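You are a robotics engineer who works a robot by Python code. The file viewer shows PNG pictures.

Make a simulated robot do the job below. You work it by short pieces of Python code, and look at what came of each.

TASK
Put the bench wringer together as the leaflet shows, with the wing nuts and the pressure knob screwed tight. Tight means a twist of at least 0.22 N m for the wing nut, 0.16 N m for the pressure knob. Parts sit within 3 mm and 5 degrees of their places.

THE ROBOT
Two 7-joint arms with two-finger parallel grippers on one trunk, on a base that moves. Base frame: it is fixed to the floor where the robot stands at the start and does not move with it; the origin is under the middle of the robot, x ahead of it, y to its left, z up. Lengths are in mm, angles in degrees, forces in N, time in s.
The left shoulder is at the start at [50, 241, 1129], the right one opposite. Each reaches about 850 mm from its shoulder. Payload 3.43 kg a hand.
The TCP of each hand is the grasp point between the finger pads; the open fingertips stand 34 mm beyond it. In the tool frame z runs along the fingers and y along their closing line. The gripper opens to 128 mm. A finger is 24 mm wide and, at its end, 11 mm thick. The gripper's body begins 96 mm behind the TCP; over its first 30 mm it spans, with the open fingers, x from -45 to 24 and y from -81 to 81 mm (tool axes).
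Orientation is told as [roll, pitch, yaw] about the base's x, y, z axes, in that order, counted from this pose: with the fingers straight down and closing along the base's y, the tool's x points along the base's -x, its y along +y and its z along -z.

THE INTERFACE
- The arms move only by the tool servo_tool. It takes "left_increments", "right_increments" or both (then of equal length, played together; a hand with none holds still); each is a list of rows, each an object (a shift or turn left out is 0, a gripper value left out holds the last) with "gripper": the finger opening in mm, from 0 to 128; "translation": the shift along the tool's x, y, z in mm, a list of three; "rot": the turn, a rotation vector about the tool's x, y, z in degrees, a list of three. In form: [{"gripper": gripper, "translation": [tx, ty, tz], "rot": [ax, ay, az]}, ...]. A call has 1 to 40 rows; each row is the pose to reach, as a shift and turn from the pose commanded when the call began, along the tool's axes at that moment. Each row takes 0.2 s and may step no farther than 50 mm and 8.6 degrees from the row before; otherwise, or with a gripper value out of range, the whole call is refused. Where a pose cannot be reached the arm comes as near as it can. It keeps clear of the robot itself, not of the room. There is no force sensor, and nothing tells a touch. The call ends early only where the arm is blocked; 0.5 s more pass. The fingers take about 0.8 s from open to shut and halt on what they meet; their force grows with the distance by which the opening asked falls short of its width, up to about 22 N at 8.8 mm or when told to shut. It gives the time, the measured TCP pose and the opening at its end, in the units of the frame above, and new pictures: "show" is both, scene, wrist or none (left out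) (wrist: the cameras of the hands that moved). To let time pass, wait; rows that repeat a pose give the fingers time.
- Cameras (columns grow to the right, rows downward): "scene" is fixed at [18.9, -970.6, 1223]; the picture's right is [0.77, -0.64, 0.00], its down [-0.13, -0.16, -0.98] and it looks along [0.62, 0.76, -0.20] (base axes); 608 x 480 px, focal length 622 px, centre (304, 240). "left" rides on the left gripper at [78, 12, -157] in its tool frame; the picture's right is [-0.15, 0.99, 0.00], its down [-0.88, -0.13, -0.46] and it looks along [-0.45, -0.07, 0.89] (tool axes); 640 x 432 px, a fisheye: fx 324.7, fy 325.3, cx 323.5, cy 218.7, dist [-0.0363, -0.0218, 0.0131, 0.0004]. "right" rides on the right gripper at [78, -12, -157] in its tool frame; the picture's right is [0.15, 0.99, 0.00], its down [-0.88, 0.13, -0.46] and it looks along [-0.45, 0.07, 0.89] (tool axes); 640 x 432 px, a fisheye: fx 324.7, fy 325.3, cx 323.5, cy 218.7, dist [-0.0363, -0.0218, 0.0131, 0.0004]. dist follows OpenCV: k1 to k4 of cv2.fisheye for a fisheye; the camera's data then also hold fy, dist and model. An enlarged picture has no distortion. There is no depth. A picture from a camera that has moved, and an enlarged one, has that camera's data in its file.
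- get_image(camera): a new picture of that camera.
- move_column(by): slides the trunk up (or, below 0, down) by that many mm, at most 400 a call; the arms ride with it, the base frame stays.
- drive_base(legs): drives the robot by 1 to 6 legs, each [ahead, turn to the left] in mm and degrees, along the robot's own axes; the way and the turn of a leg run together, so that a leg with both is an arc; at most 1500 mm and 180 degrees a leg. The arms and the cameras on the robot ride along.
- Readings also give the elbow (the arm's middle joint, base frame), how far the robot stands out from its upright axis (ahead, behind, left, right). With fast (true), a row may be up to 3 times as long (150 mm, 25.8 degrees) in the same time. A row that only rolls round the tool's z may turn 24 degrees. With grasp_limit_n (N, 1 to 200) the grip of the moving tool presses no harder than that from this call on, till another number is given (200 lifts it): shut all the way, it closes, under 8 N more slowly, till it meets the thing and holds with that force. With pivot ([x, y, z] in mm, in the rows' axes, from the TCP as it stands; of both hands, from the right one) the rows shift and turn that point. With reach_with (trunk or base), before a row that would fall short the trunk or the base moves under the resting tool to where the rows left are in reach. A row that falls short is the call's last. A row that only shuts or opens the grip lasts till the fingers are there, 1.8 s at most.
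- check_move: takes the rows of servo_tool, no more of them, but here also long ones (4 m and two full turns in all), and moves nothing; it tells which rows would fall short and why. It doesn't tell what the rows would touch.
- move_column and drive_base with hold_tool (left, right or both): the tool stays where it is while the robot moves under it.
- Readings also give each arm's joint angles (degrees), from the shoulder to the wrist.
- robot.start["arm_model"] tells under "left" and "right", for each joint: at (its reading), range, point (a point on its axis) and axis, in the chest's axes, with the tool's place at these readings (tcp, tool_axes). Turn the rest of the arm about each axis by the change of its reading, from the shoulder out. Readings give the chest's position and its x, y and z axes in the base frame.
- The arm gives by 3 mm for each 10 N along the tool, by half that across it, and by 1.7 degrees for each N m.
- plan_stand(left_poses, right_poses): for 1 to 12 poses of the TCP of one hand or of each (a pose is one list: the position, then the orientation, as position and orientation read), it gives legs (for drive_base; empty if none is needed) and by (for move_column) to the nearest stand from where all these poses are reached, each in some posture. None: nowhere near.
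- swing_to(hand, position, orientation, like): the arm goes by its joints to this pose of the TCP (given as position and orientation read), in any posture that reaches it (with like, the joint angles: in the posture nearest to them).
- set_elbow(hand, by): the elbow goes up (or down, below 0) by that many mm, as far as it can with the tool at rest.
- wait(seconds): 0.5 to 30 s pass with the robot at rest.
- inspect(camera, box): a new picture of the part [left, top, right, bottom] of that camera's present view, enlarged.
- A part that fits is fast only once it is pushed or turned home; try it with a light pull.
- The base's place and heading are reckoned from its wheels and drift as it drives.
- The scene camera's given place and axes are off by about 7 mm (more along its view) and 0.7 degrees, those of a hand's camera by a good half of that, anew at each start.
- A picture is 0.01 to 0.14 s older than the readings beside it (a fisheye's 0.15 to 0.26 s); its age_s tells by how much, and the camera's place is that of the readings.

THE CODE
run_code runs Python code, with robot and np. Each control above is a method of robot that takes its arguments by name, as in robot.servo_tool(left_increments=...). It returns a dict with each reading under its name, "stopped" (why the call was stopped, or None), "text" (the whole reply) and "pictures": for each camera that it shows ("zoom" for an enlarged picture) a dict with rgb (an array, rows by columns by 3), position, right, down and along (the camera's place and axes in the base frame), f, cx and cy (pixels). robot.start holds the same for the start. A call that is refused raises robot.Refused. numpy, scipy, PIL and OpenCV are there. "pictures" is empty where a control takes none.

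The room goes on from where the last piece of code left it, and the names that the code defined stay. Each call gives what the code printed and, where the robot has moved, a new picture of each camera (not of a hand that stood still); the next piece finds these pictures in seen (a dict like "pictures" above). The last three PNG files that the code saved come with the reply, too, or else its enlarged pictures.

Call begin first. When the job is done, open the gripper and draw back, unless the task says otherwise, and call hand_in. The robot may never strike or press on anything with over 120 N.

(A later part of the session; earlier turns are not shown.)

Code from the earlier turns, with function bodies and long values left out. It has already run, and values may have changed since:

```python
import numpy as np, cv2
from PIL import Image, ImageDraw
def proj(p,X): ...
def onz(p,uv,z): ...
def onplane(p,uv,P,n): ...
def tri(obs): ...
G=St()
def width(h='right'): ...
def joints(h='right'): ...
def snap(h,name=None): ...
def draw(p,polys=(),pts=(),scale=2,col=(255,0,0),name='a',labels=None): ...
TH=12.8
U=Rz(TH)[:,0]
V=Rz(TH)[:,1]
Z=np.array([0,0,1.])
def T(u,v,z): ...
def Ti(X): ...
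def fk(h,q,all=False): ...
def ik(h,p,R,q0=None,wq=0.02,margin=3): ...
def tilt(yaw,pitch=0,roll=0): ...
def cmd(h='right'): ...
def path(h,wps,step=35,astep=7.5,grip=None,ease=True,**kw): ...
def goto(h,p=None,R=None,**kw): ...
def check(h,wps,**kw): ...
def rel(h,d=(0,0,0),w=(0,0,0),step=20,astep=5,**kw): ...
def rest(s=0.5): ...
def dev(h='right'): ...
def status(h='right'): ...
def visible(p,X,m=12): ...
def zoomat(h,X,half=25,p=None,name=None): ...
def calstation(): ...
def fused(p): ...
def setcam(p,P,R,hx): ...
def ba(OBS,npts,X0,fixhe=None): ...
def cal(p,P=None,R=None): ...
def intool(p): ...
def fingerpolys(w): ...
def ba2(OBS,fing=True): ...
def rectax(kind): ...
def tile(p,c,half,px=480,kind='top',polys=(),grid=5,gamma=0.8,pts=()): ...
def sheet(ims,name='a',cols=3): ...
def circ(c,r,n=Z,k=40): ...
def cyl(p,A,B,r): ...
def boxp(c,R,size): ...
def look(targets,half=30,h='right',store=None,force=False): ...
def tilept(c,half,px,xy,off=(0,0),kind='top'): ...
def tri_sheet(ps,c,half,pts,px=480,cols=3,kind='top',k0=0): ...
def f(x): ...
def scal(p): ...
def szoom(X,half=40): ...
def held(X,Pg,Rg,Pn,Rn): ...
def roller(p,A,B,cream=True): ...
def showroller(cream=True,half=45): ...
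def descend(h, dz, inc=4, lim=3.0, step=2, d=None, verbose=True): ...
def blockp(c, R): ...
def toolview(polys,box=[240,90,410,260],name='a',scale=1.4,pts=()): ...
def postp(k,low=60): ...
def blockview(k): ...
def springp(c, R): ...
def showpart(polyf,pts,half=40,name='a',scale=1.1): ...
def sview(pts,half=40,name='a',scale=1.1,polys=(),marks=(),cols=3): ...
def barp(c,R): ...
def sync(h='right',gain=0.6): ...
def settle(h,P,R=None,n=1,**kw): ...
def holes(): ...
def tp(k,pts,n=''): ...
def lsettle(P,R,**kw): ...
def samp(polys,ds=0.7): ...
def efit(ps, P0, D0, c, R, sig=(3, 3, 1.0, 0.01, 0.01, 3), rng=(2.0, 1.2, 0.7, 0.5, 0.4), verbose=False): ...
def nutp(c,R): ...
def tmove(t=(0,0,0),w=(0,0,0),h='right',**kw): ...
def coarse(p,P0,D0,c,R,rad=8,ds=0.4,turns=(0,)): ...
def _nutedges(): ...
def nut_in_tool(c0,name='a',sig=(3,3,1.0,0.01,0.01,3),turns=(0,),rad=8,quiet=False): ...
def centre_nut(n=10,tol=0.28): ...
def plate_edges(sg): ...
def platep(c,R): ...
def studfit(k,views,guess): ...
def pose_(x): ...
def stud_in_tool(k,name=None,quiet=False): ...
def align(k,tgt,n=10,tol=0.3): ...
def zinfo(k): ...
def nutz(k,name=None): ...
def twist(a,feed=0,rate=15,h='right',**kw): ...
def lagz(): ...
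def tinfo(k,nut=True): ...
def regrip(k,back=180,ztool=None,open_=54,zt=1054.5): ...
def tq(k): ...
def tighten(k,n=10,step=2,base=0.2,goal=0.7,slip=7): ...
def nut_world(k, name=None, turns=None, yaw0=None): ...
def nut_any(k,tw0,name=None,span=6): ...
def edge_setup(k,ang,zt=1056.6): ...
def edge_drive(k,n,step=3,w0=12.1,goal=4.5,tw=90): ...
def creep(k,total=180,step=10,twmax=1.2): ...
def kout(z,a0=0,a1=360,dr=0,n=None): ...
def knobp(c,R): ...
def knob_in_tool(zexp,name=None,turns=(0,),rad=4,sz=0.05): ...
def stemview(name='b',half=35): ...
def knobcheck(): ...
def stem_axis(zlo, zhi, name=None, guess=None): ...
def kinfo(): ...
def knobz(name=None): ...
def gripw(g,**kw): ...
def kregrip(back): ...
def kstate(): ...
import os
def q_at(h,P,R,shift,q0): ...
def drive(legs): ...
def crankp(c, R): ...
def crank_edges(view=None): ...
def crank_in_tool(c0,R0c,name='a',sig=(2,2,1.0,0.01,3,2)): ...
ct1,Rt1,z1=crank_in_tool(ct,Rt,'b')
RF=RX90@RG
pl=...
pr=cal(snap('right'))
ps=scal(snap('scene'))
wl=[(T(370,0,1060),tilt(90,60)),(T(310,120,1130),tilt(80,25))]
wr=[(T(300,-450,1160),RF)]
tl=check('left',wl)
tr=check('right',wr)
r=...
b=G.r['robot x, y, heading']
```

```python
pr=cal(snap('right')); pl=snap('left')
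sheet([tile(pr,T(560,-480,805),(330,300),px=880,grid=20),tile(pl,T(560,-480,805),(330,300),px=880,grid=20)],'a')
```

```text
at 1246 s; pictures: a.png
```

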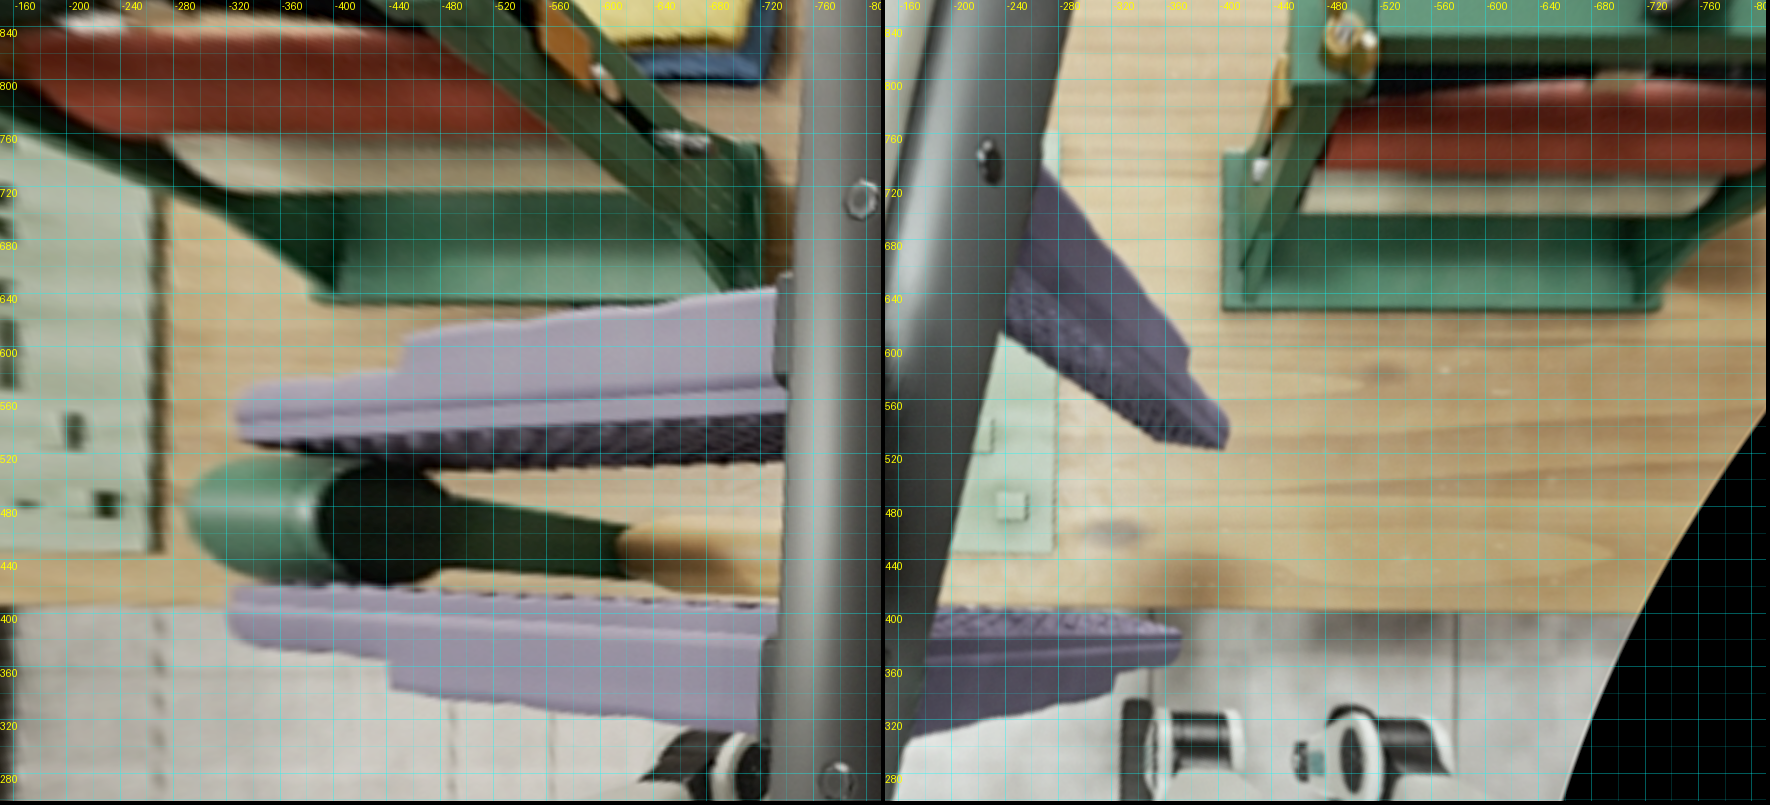

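```python
r=drive([[110,0]]); b=G.r['robot x, y, heading']; print(Ti(np.array([b[0],b[1],0])),b[2]-TH); status(); status('left')
wr=[(T(600,-860,1080),RF),(T(686,-850,960),RF),(T(686,-840,896),RF),(T(686,-760,896),RF)]
print(check('right',wr))
q=joints()
for P,R in wr:
    q,e=ik('right',P,R,q); print(q.round(0),round(e,1),Ti(fk('right',q,True)[2][3]).round(0))
for seed in ([40,55,-58,60,-31,85,-115],[40,55,-58,60,149,-85,65]):
    q,e=ik('right',*wr[2],seed); print('alt',q.round(0),round(e,1),Ti(fk('right',q,True)[2][3]).round(0))
```

```text
{'stopped': None, 'stands out': [417.0, 280.0, 598.0, 606.0]}
[ 223.73 -552.6     0.  ] -1.200000000000001
right cmd [ 527.6 -892.5 1158.4] [ -0.7  75.1 -93.3] dev [0. 0. 0.] [0. 0. 0.] w 23.5 q [-7.0, 62.4, 35.8, 102.6, 144.3, -100.5, 119.1] elb [  256. -1078.  1074.] cz 1209.0 t 1247.1
left cmd [ 561.8 -319.9 1130.7] [-0.2 25.1 77.4] dev [0. 0. 0.] [0. 0. 0.] w 56.2 q [86.0, 71.3, -58.0, 118.1, -57.3, 98.6, -46.1] elb [ 398.  -26. 1212.] cz 1209.0 t 1247.1
every row is in reach
[  13.   54.   10.   93.  131. -100.  111.] 0.0 [  321. -1048.  1037.]
[  30.   40.   -7.   63.  114. -104.   91.] 0.0 [ 396. -998. 1013.]
[  29.   37.  -10.   54.  110. -103.   81.] 0.0 [ 401. -981. 1000.]
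[ 24.  32. -11.  68. 109. -93.  89.] 0.0 [ 387. -959.  975.]
alt [  44.   52.  -59.   54.  -33.   88. -111.] 0.0 [  410. -1033.  1070.]
alt [ 44.  52. -59.  54. 147. -88.  69.] 0.0 [  410. -1033.  1070.]
at 1247 s; pictures: scene, right, left
```

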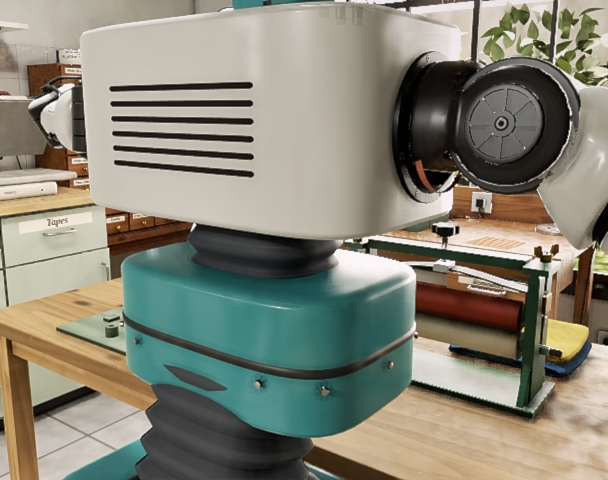

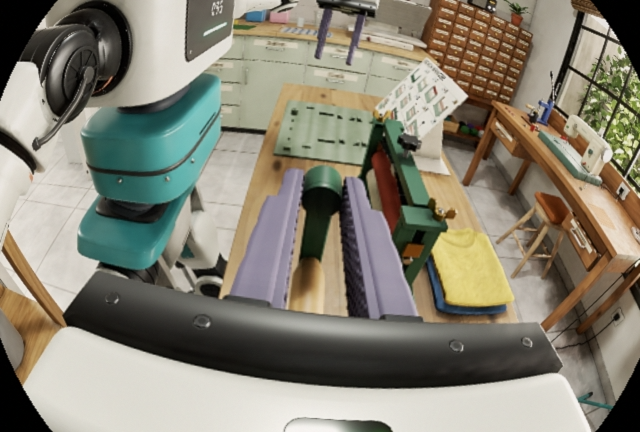

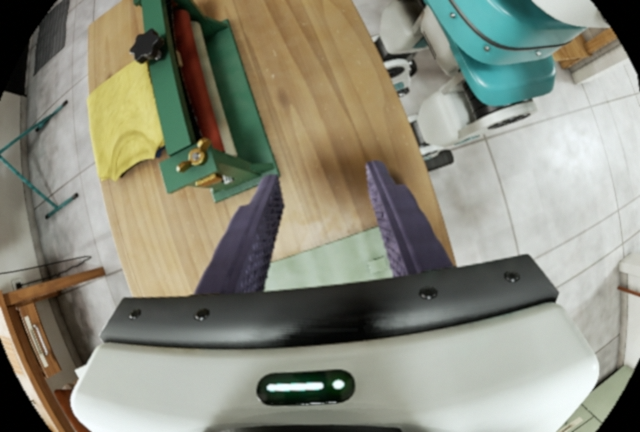

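```python
VN={}
SP=T(688,-735,885)
for P in [T(590,-900,1060),T(600,-885,960),T(750,-885,985),T(740,-880,925),T(640,-875,915)]:
    t=check('right',[(P,RF)])
    if 'every row' not in t: print(Ti(P),t); continue
    goto('right',P,RF,step=22,astep=5)
    look({'sp':SP},half=32,store=VN,force=True); VN.setdefault('raw',[]).append(G.lastraw)
status()
ims=[tile(p,T(688,-740,885),30,px=480,kind='side',grid=5) for p in VN['sp']]
sheet(ims,'a',3)
```

```text
right cmd [ 640. -875.  915.] [  0.  75. -90.] dev [-2.3  1.7  0.9] [ 0.2  -0.08  0.11] w 23.5 q [19.9, 45.9, -8.8, 64.2, 119.9, -102.3, 82.1] elb [  352. -1019.  1012.] cz 1209.5 t 1259.5
at 1259 s; pictures: scene, right, a.png
```

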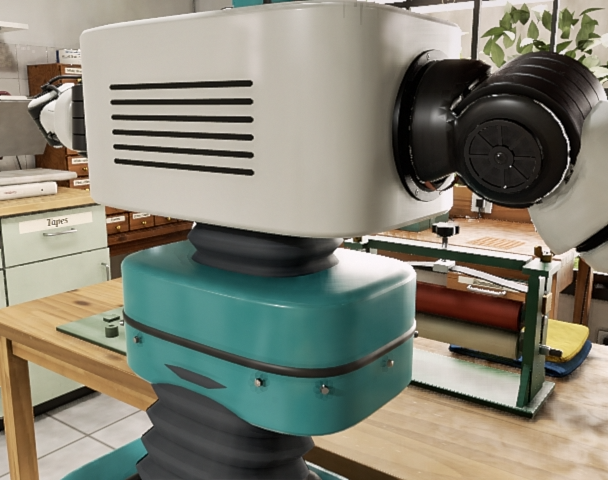

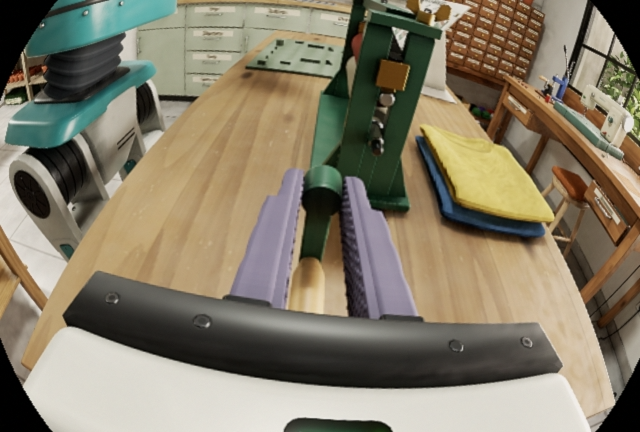

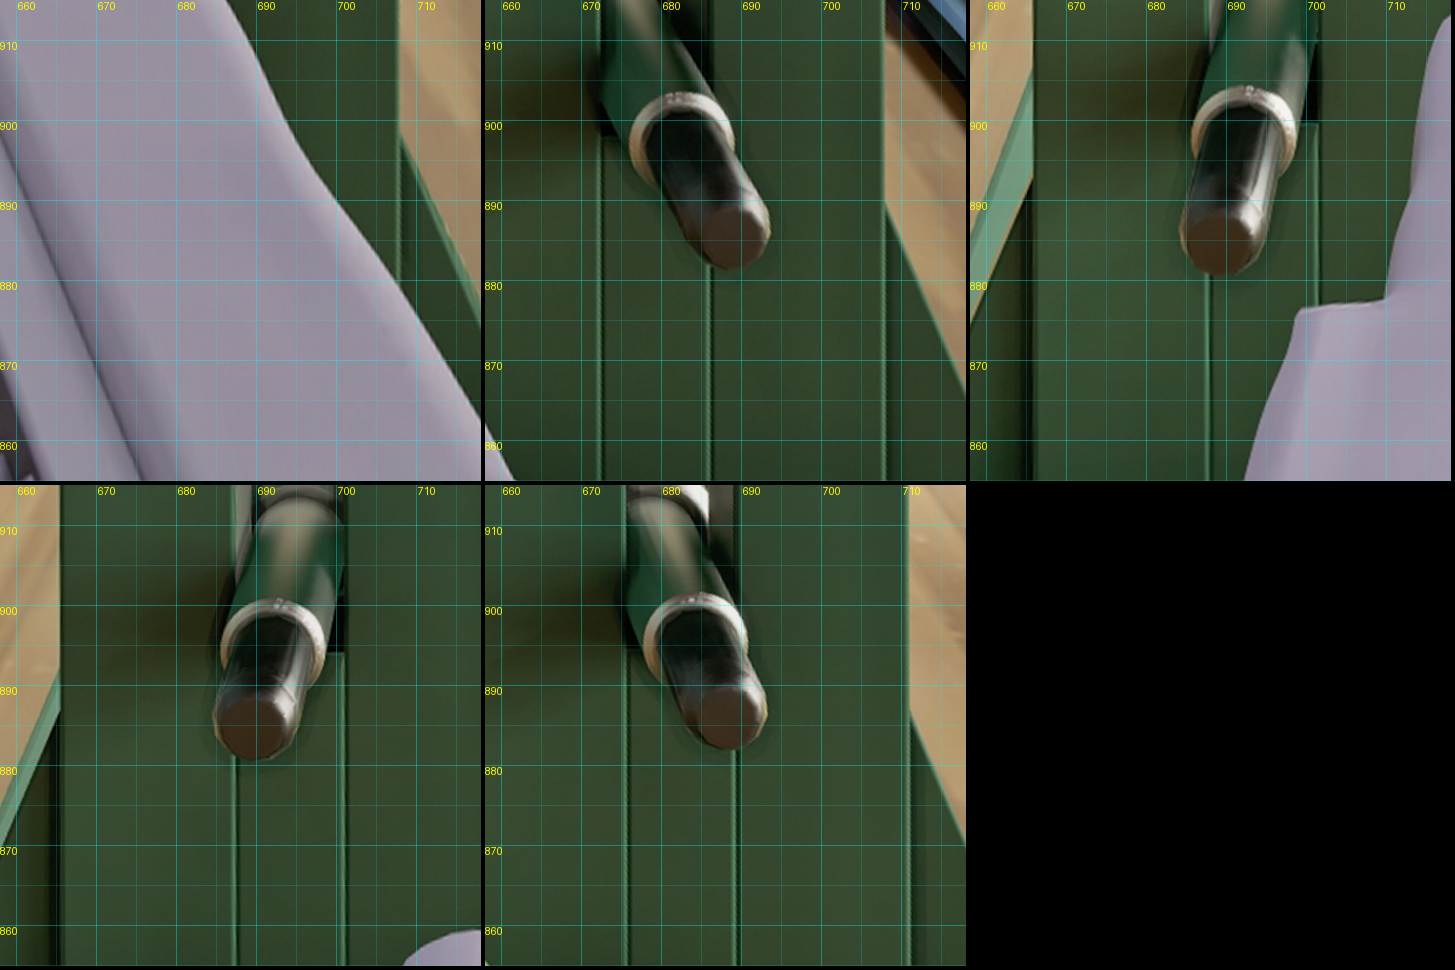

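```python
c0=T(688,-740,885)
E,e=tri_sheet(VN['sp'],c0,30,[(732,238),(1219,245),(252,728),(731,718)],kind='side'); print('end',Ti(E).round(2),e.round(2))
S_,e=tri_sheet(VN['sp'],c0,30,[(681,143),(1243,140),(273,650),(696,643)],kind='side'); print('shoulder',Ti(S_).round(2),e.round(2))
zs=[cal(zoomat('right',X,h_,G.lastraw)) for X,h_ in [(T(628,-420,813),45),(T(628,-720,813),45)]]
sheet([tile(VN['raw'][k],T(660,-560,813),(200,70),px=1400,grid=10) for k in (0,1)],'a',1)
```

```text
end [ 689.15 -739.52  884.74] [0.16 0.59 0.45 0.79]
shoulder [ 689.17 -721.2   884.64] [0.23 0.84 0.55 1.03]
at 1259 s; pictures: a.png
```

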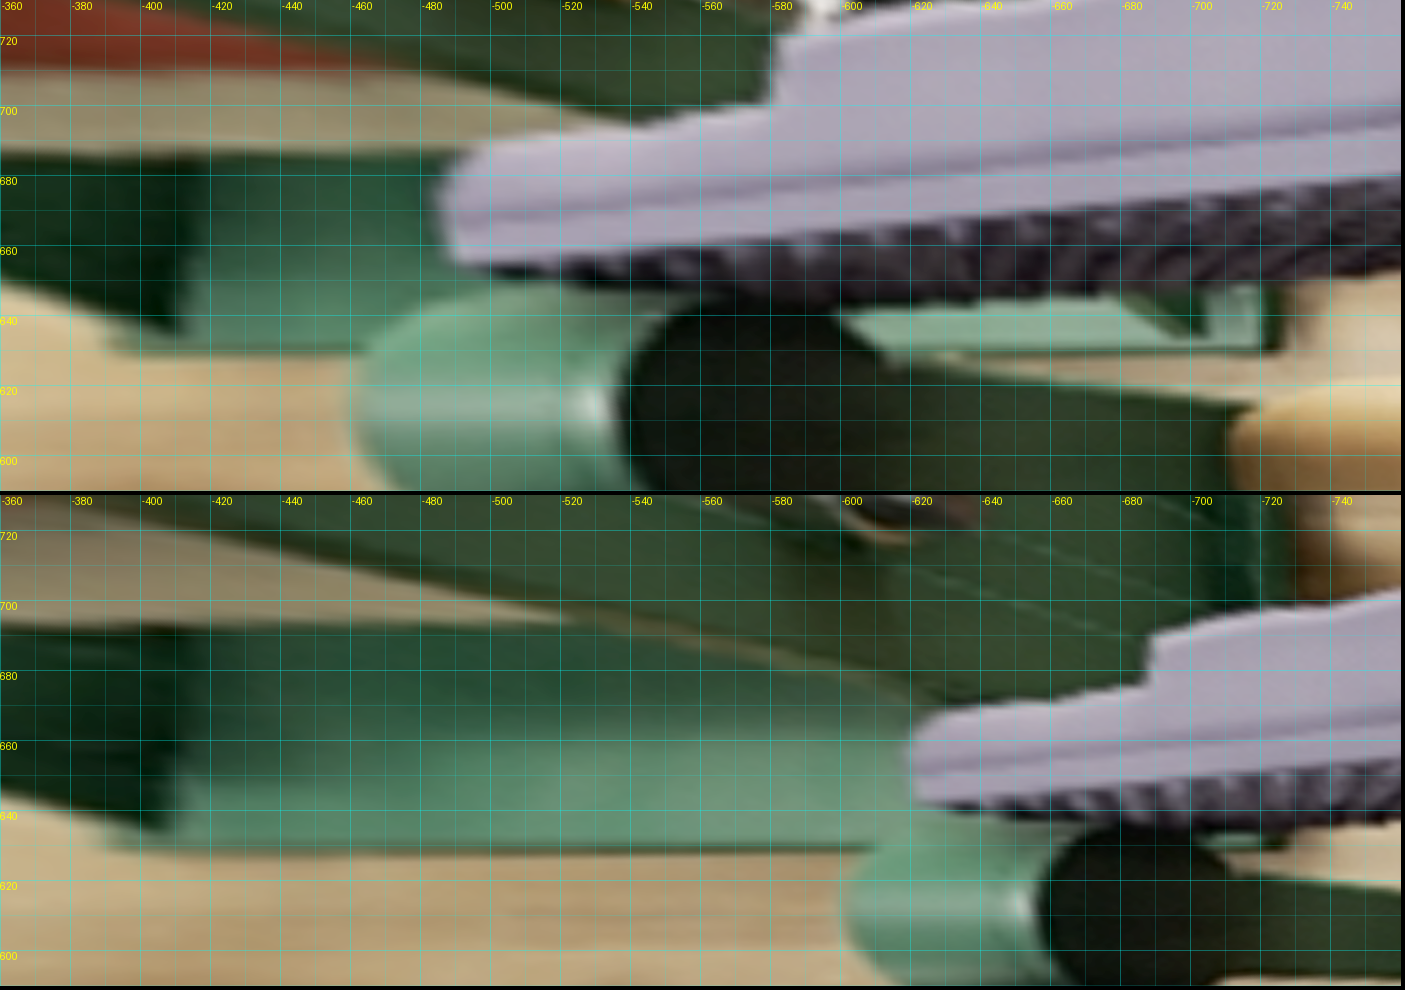

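```python
ct2,Rt2,z2=crank_in_tool(ct1,Rt1,None)
CTo=np.array([4.45,0.4,40.9])
Rw=RF@Rt2; print('crank axes in table',Ti(Rw[:,2]).round(3),Ti(Rw[:,0]).round(3))
def tcp_for(X,R=None): return X-(RF if R is None else R)@CTo
goto('right',tcp_for(E-V*50),RF,step=15)
print(settle('right',tcp_for(E-V*12),RF,step=8))
def spig(E,n=V): 
    return [circ(E,4.1,n),circ(E+1.5*n,5.5,n),circ(E+18*n,7,n)]
def both(name='a'):
    o=look({'s':E-V*4},half=28,force=True)['s']; P,R=fused(G.lastraw)
    c=P+R@CTo; Rc=R@Rt2
    print('socket-face minus spigot end',Ti(c-E).round(2),'axis',Ti(Rc[:,2]).round(3),'lag',Ti(P-cmd()[0]).round(2))
    draw(o,spig(E)+crankp(c,Rc)[:2],scale=1.0,name='t'); a=np.array(Image.open('t.png')); os.remove('t.png')
    s=szoom(T(678.3,-748,885),30); b=cv2.resize((255*(s['rgb']/255.)**0.7).astype(np.uint8),None,fx=4/3,fy=4/3,interpolation=cv2.INTER_CUBIC)
    sheet([a,b],name,2); return o,s
o,s=both(); status()
```

```text
crank in tool [ 4.94  0.32 40.07] turn [-0.03  0.2  -0.12] e 0.083
crank axes in table [-0. -1. -0.] [ 0.  0. -1.]
(array([-2.9,  0.2,  0.3]), array([0.05, 0.01, 0.11]))
socket-face minus spigot end [  1.49 -10.79  -0.41] axis [ 0.   -1.   -0.01] lag [ 1.61  1.2  -0.47]
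right cmd [ 688.8 -792.2  891. ] [  0.  75. -90.] dev [ 3.   0.7 -0.3] [ 0.2  -0.03  0.1 ] w 23.5 q [28.0, 35.2, -15.3, 60.1, 112.5, -95.6, 83.4] elb [ 399. -974.  993.] cz 1209.5 t 1264.5
at 1265 s; pictures: scene, right, a.png
```

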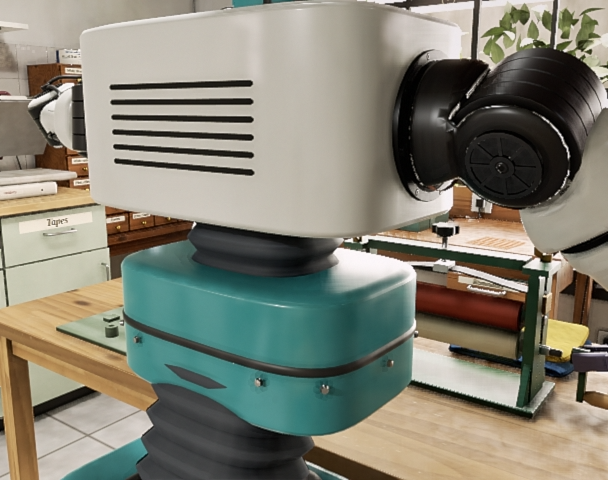

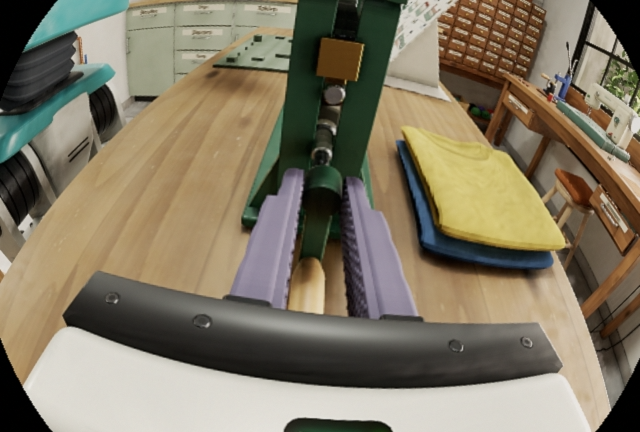

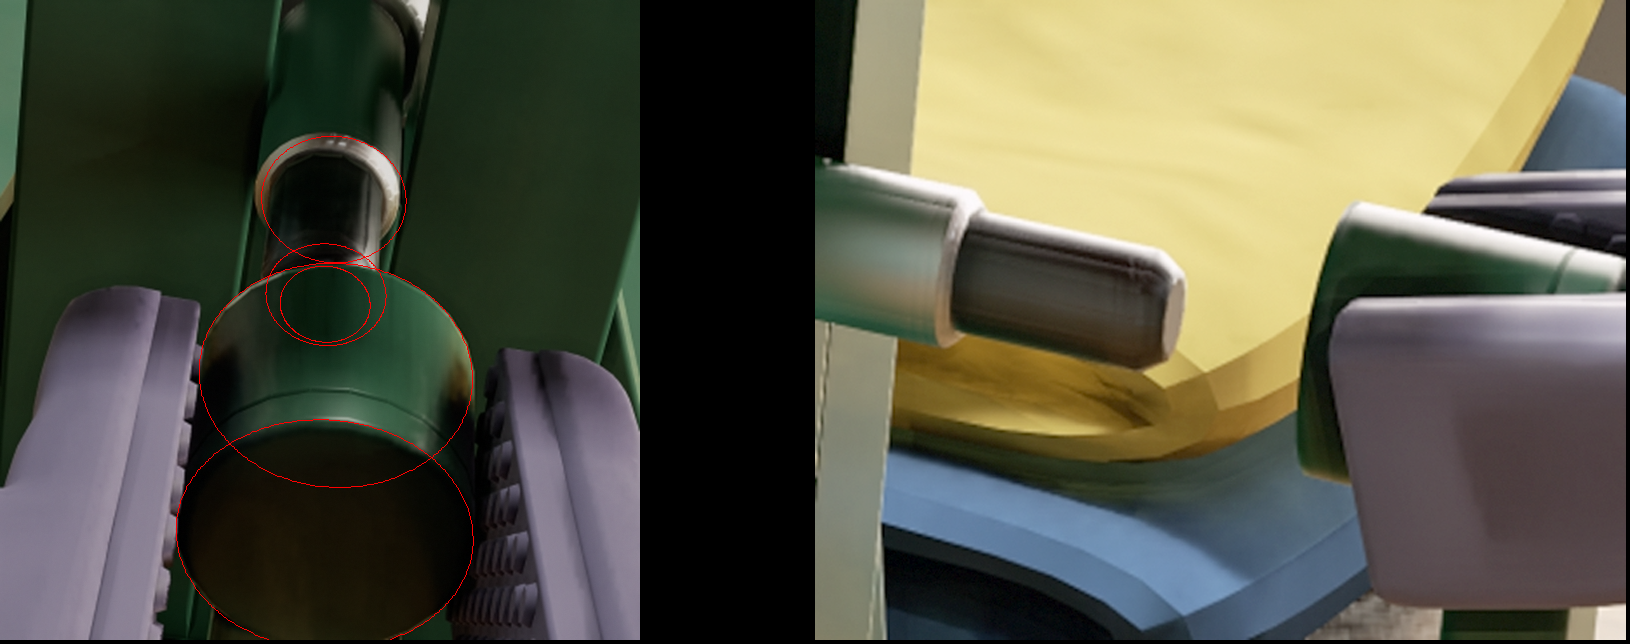

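```python
def sil(p,A,B,r): return cyl(p,A,B,r)[2:]
def arc(c,r,a0,a1,k=20):
    t=np.radians(np.linspace(a0,a1,k)); return c+r*(np.outer(np.cos(t),U)+np.outer(np.sin(t),Z))
RT=np.c_[U,V,Z]
def fitloc(p,polys,c,sig,rng=(1.5,1.0,0.6,0.4,0.4)):
    P0,D0=samp([(np.array(pl)-c)@RT for pl in polys],0.5)
    c2,R2,x,e=efit(p,P0,D0,c,RT,sig,rng=rng); return c2,e
ES=T(678.0,-744.5,885)
def align(name='a',gap=None):
    global ES
    o=look({'s':E-V*2},half=28,force=True)['s']; P,R=fused(G.lastraw)
    pol=lambda e_: sil(o,e_+V*10,e_+V*17,5.5)+sil(o,e_+V*20,e_+V*30,7)+[arc(e_+V*19,7,-10,190)]
    Eh,e1=fitloc(o,pol(E),E,(2,0.01,1.5,0.01,0.01,0.01))
    c=P+R@CTo
    polh=lambda c_: [arc(c_,11.9,10,170)]
    ch,e2=fitloc(o,polh(c),c,(1,0.01,1,0.01,0.01,0.01))
    dh=Ti(ch-Eh)
    s=szoom(T(678.3,-742,885),30)
    ps=lambda e_: sil(s,e_+V*20,e_+V*29,7)+[arc(e_+V*19,7,100,260)]+sil(s,e_+V*12,e_+V*17,5.5)
    Es,e3=fitloc(s,ps(ES),ES,(0.01,2,2,0.01,0.01,0.01))
    c0=Es+T(*dh); ph=lambda c_: [arc(c_,11.9,75,250)]+sil(s,c_,c_-V*10,11.9)[:2]
    phs=lambda c_: [arc(c_,11.9,75,250)]+[l for l in sil(s,c_,c_-V*10,11.9) if l[0][2]>c_[2]]
    cs,e4=fitloc(s,phs(c0),c0,(0.01,2,2,0.01,0.01,0.01))
    print('hand: hub-spigot',dh.round(2),'scene',Ti(cs-Es).round(2),'Es',Ti(Es).round(2),'err',np.round([e1,e2,e3,e4],2),'lag',Ti(P-cmd()[0]).round(2))
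    ims=[]
    for p_,pl in ((o,pol(Eh)+polh(ch)),(s,ps(Es)+phs(cs))):
        p2=dict(p_); p2['rgb']=(255*(p_['rgb']/255.)**0.7).astype(np.uint8)
        draw(p2,pl,scale=1.0 if p_ is o else 4/3,name='t'); ims.append(np.array(Image.open('t.png'))); os.remove('t.png')
    sheet(ims,name,2); return dh,Ti(cs-Es)
rel('right',T(-2.2,6,0),step=3)
dh,ds=align()
```

```text
hand: hub-spigot [-1.02 -5.62  0.31] scene [-1.02 -4.97 -0.04] Es [ 678.   -745.46  884.67] err [0.07 0.05 0.03 0.04] lag [ 0.85  0.36 -1.31]
at 1266 s; pictures: scene, right, a.png
```

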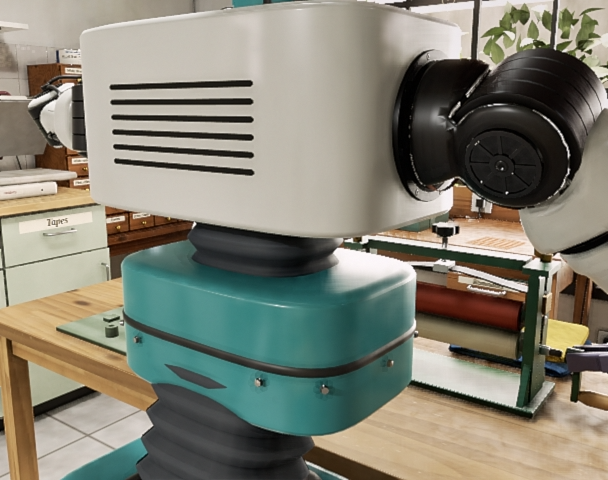

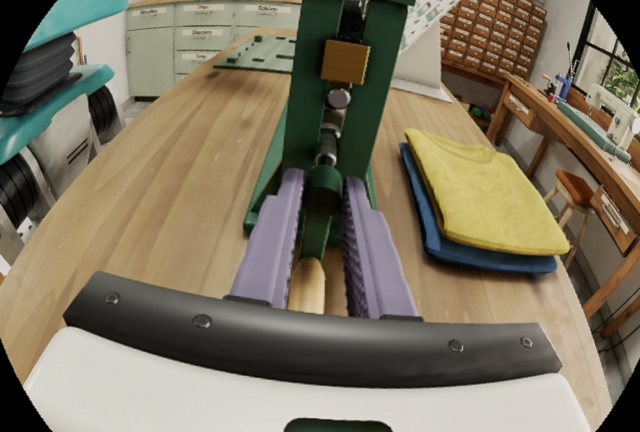

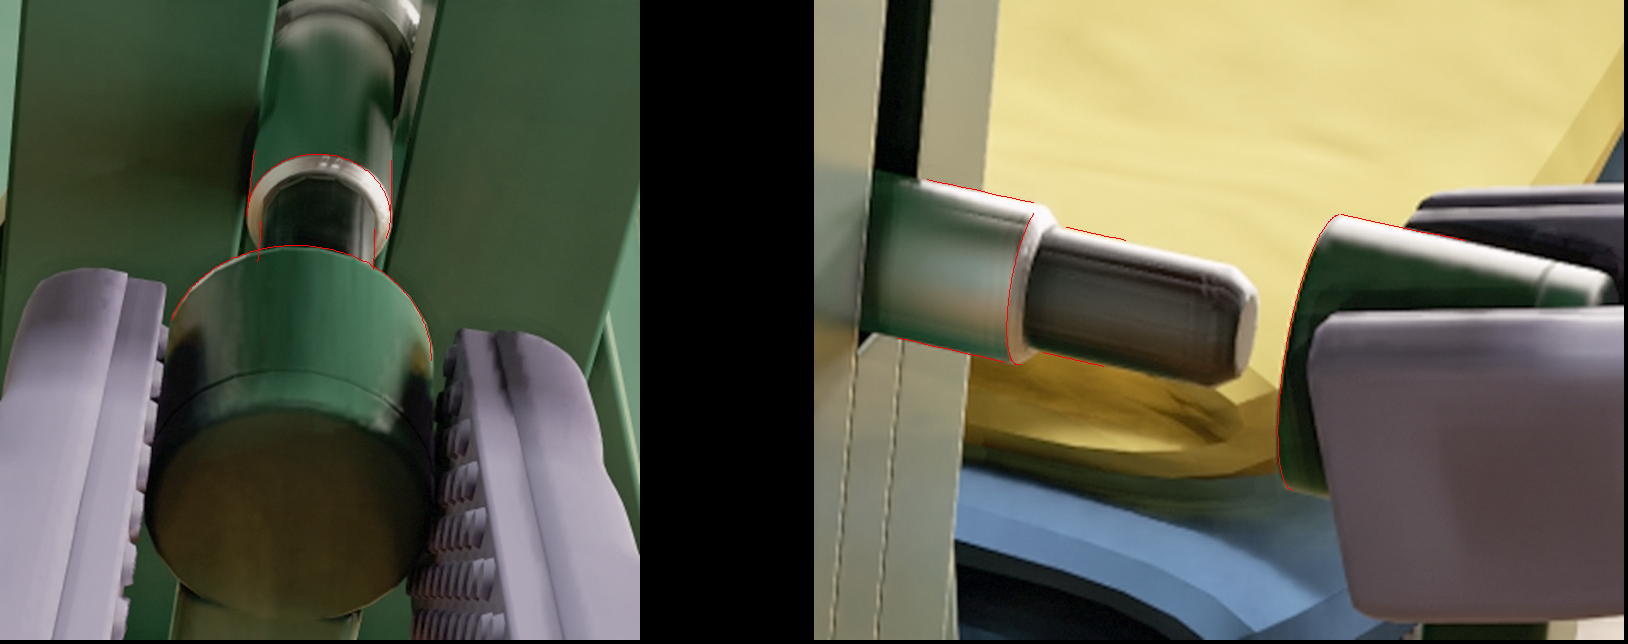

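```python
rel('right',T(0.9,3.5,0),step=2)
dh,ds=align()
```

```text
hand: hub-spigot [-0.28 -1.41 -0.34] scene [-0.28 -1.45 -0.34] Es [ 678.   -745.46  884.67] err [0.05 0.05 0.04 0.04] lag [ 0.77  1.08 -1.37]
at 1268 s; pictures: scene, right, a.png
```

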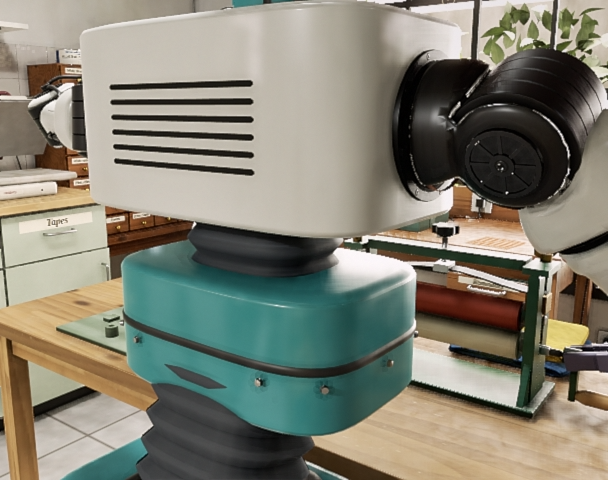

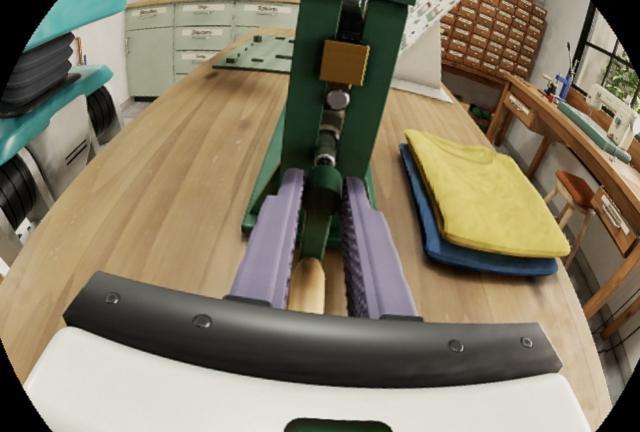

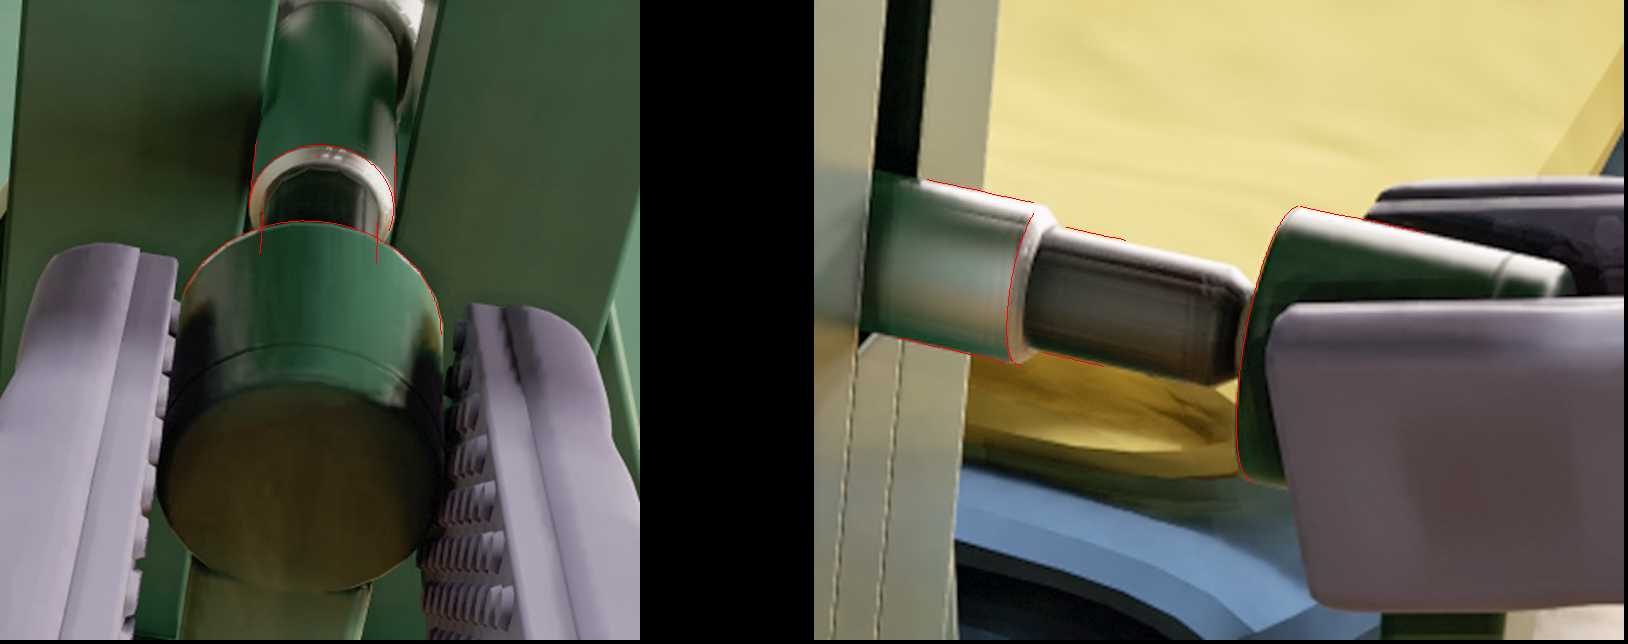

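```python
TR=dict(hub=T(677.7,-746.9,884.3),Es=T(678,-745.46,884.67),cmdv=Ti(cmd()[0])[1])
TR['off']=Ti(TR['hub'])[1]-TR['cmdv']
S0=szoom(T(678.3,-742,885),30)
def shift_of(a,b,box,r=(60,25)):
    l,t,r_,b_=box; tp=a['rgb'][t:b_,l:r_].astype(np.float32)
    l0=max(0,l-r[0]); t0=max(0,t-r[1])
    m=cv2.matchTemplate(b['rgb'][t0:b_+r[1],l0:r_+r[0]].astype(np.float32),tp,cv2.TM_CCOEFF_NORMED); j=np.unravel_index(m.argmax(),m.shape)
    return j[1]+l0-l,j[0]+t0-t,round(float(m.max()),2)
def track(name=None,exp=0):
    rest(0.5); s=szoom(T(678.3,-742,885),30)
    ph=lambda c_: [arc(c_,11.9,75,110),arc(c_,11.9,110,140),arc(c_,11.9,235,250)]+[l for l in sil(s,c_,c_-V*10,11.9) if l[0][2]>c_[2]]
    ph=lambda c_: [arc(c_,11.9,75,250)]+[l for l in sil(s,c_,c_-V*10,11.9) if l[0][2]>c_[2]]
    best=None
    im=cv2.GaussianBlur(np.sqrt(s['rgb'].astype(np.float32)),(0,0),1.5); gx=cv2.Sobel(im,cv2.CV_32F,1,0)/8; gy=cv2.Sobel(im,cv2.CV_32F,0,1)/8; gm=np.sqrt((gx**2+gy**2).sum(2))
    for dv in np.arange(min(0,exp)-1.5,max(0,exp)+1.6,0.2):
        for dz in np.arange(-1,1.01,0.2):
            c_=TR['hub']+V*dv+Z*dz; Q=proj(s,samp(ph(c_),0.5)[0]).astype(np.float32)
            sc=np.minimum(cv2.remap(gm,Q[None,:,0],Q[None,:,1],cv2.INTER_LINEAR),0.6).mean()
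            if best is None or sc>best[0]: best=(sc,c_)
    cs,e=fitloc(s,ph(best[1]),best[1],(0.01,1,1,0.01,0.01,0.01),rng=(0.4,0.3,0.3)); TR['hub']=cs
    fr=shift_of(S0,s,(35,5,150,110),(35,5)); 
    cv=Ti(cmd()[0])[1]
    print('cmd v %.1f hub v %.2f z %.2f  behind cmd %.2f  frame px'%(cv,Ti(cs)[1],cs[2],cv+TR['off']-Ti(cs)[1]),fr,'dev',dev()[0].round(1),dev()[1].round(1),'w',width())
    if name:
        p2=dict(s); p2['rgb']=(255*(s['rgb']/255.)**0.7).astype(np.uint8); draw(p2,ph(cs),scale=4/3,name=name)
    TR['s']=s
    return cv+TR['off']-Ti(cs)[1]
ims=[]
for i in range(5):
    rel('right',T(0.1 if i==0 else 0,2.5,0.15 if i==0 else 0),step=1.25,ease=False)
    l=track('a',2.5); ims.append(TR['s']['rgb'])
    if l>1.8: break
sheet(ims,'b',3)
```

```text
cmd v -780.2 hub v -744.75 z 884.63  behind cmd 0.35  frame px (np.int64(0), np.int64(0), 1.0) dev [ 0.8 -1.8  0.3] [ 0.2 -0.   0.1] w 23.5
cmd v -777.7 hub v -742.65 z 884.86  behind cmd 0.75  frame px (np.int64(0), np.int64(0), 1.0) dev [ 1.4 -1.  -0.5] [ 0.1 -0.1 -0.1] w 23.5
cmd v -775.2 hub v -739.95 z 884.66  behind cmd 0.55  frame px (np.int64(0), np.int64(0), 1.0) dev [ 1.1 -0.5 -0.8] [ 0.1 -0.1  0. ] w 23.5
cmd v -772.7 hub v -737.41 z 884.78  behind cmd 0.51  frame px (np.int64(0), np.int64(0), 1.0) dev [ 2.   0.5 -1.4] [ 0. -0.  0.] w 23.5
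cmd v -770.2 hub v -734.00 z 884.98  behind cmd -0.40  frame px (np.int64(0), np.int64(0), 1.0) dev [3.  0.7 0.2] [ 0.  -0.   0.1] w 23.5
at 1274 s; pictures: scene, right, a.png, b.png
```

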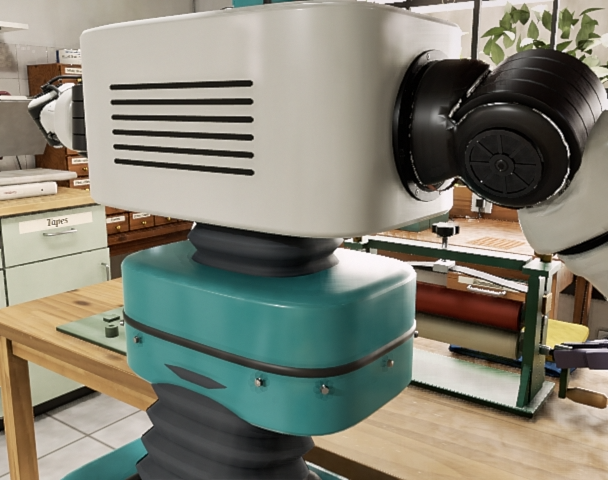

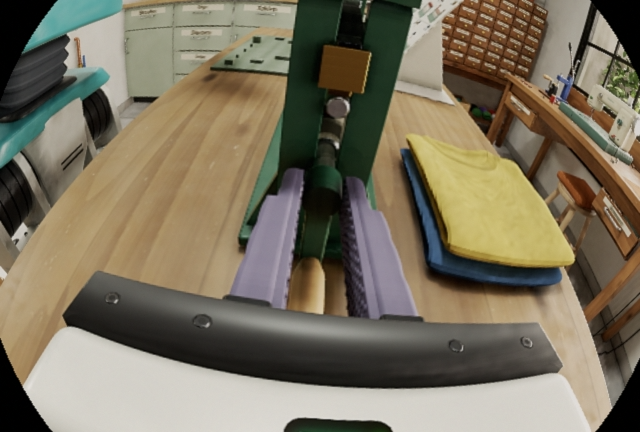

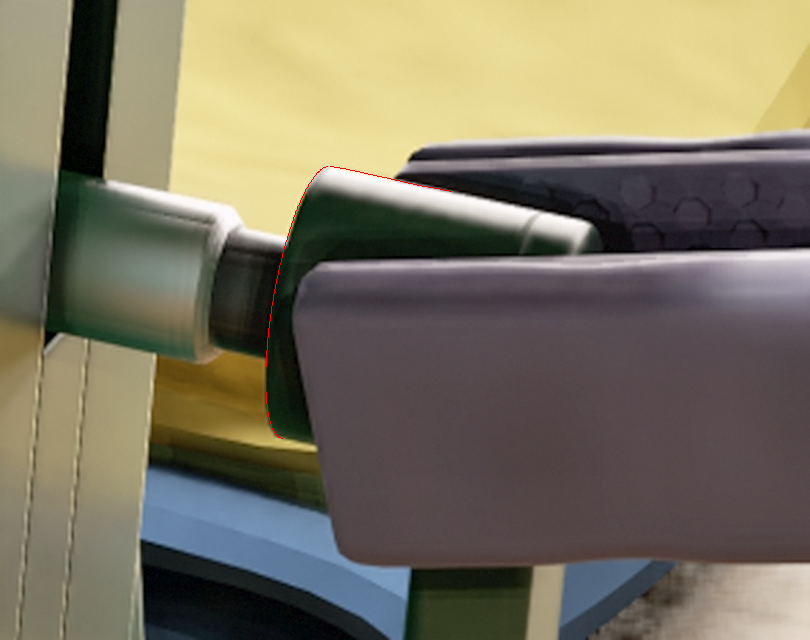

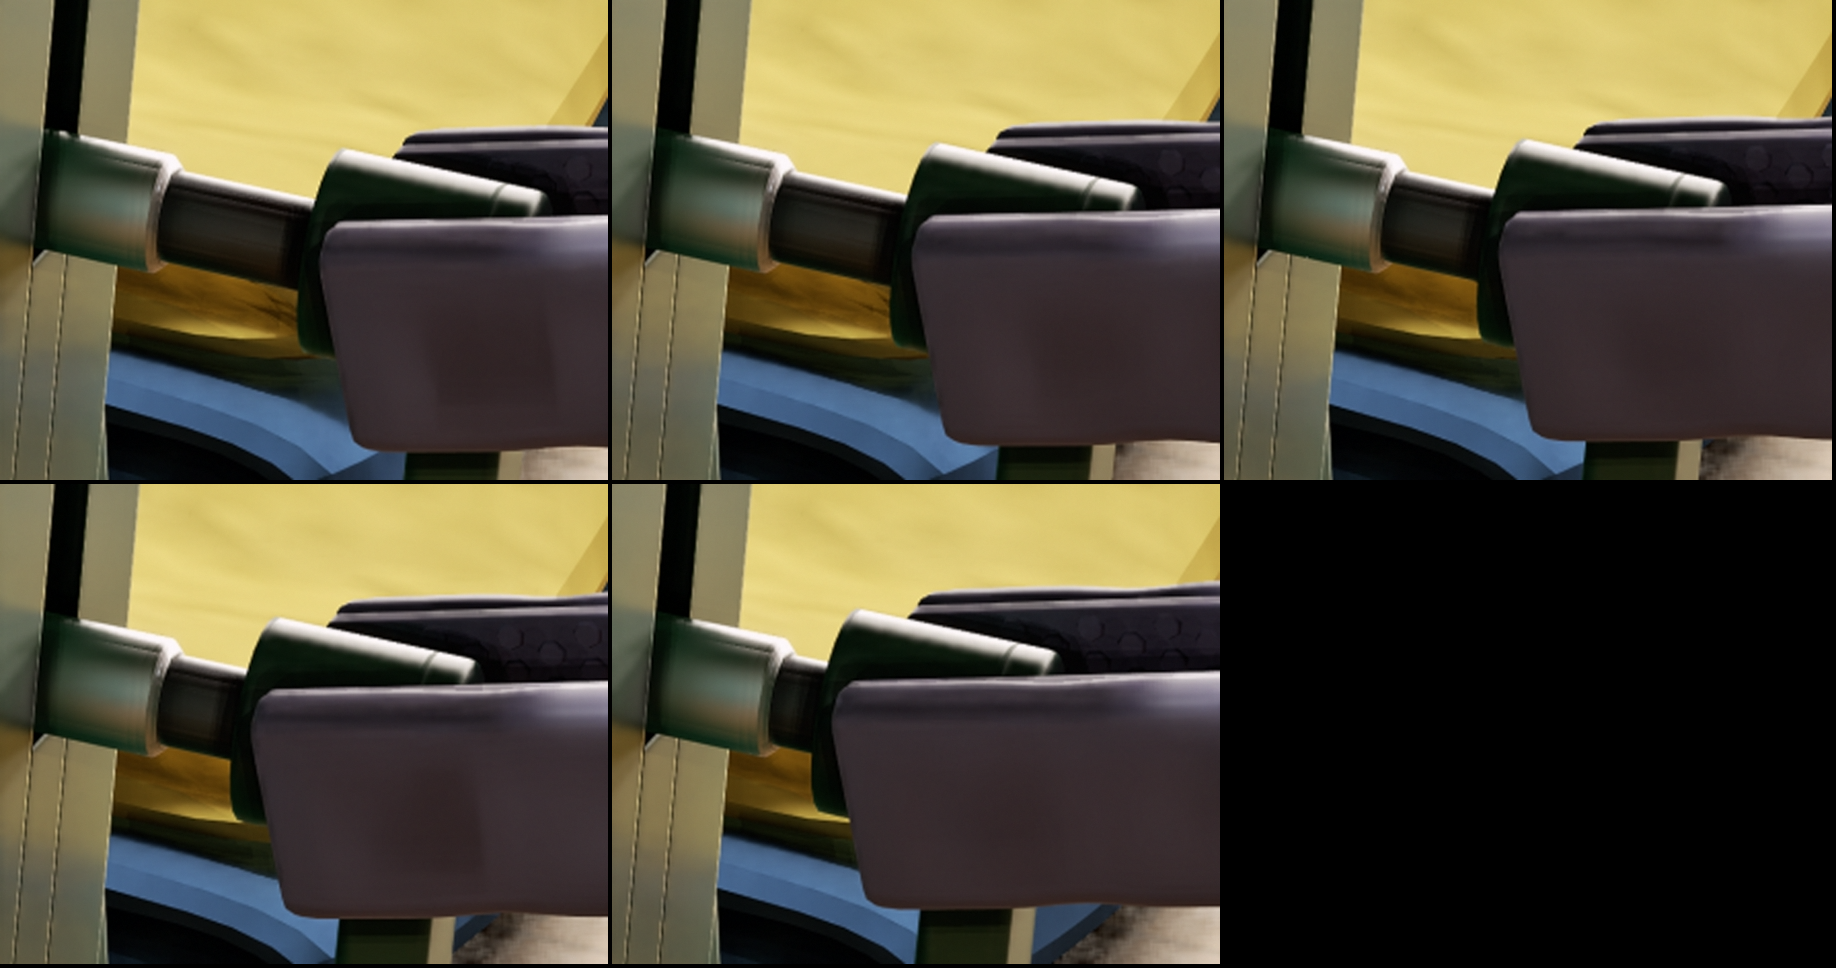

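```python
ims=[]
for i in range(6):
    rel('right',V*1.8,step=0.9,ease=False)
    l=track('a',2.5); s=TR['s']; ims.append(s['rgb']); print('   shaft px',shift_of(S0,s,(120,140,172,285),(45,12)))
    if l>2.0: break
sheet(ims,'b',3)
```

```text
cmd v -768.4 hub v -732.62 z 884.88  behind cmd 0.02  frame px (np.int64(0), np.int64(0), 1.0) dev [ 2.7  1.1 -0.3] [ 0.1 -0.   0.2] w 23.5
   shaft px (np.int64(0), np.int64(0), 0.98)
cmd v -766.6 hub v -731.81 z 884.95  behind cmd 1.01  frame px (np.int64(0), np.int64(0), 1.0) dev [ 1.8 -0.9 -1. ] [ 0. -0.  0.] w 23.5
   shaft px (np.int64(0), np.int64(0), 0.97)
cmd v -764.8 hub v -730.29 z 884.83  behind cmd 1.29  frame px (np.int64(0), np.int64(0), 1.0) dev [ 1.3 -1.4  0.4] [ 0.  -0.1  0. ] w 23.5
   shaft px (np.int64(-1), np.int64(0), 0.92)
cmd v -763.0 hub v -727.91 z 885.09  behind cmd 0.71  frame px (np.int64(0), np.int64(0), 1.0) dev [ 1.9  0.1 -0.5] [ 0.  -0.  -0.1] w 23.5
   shaft px (np.int64(-11), np.int64(-3), 0.84)
cmd v -761.2 hub v -727.78 z 884.89  behind cmd 2.38  frame px (np.int64(0), np.int64(0), 1.0) dev [ 1.9 -1.5 -0.7] [-0.2 -0.1 -0.1] w 23.5
   shaft px (np.int64(-12), np.int64(-3), 0.83)
at 1279 s; pictures: scene, right, a.png, b.png
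```

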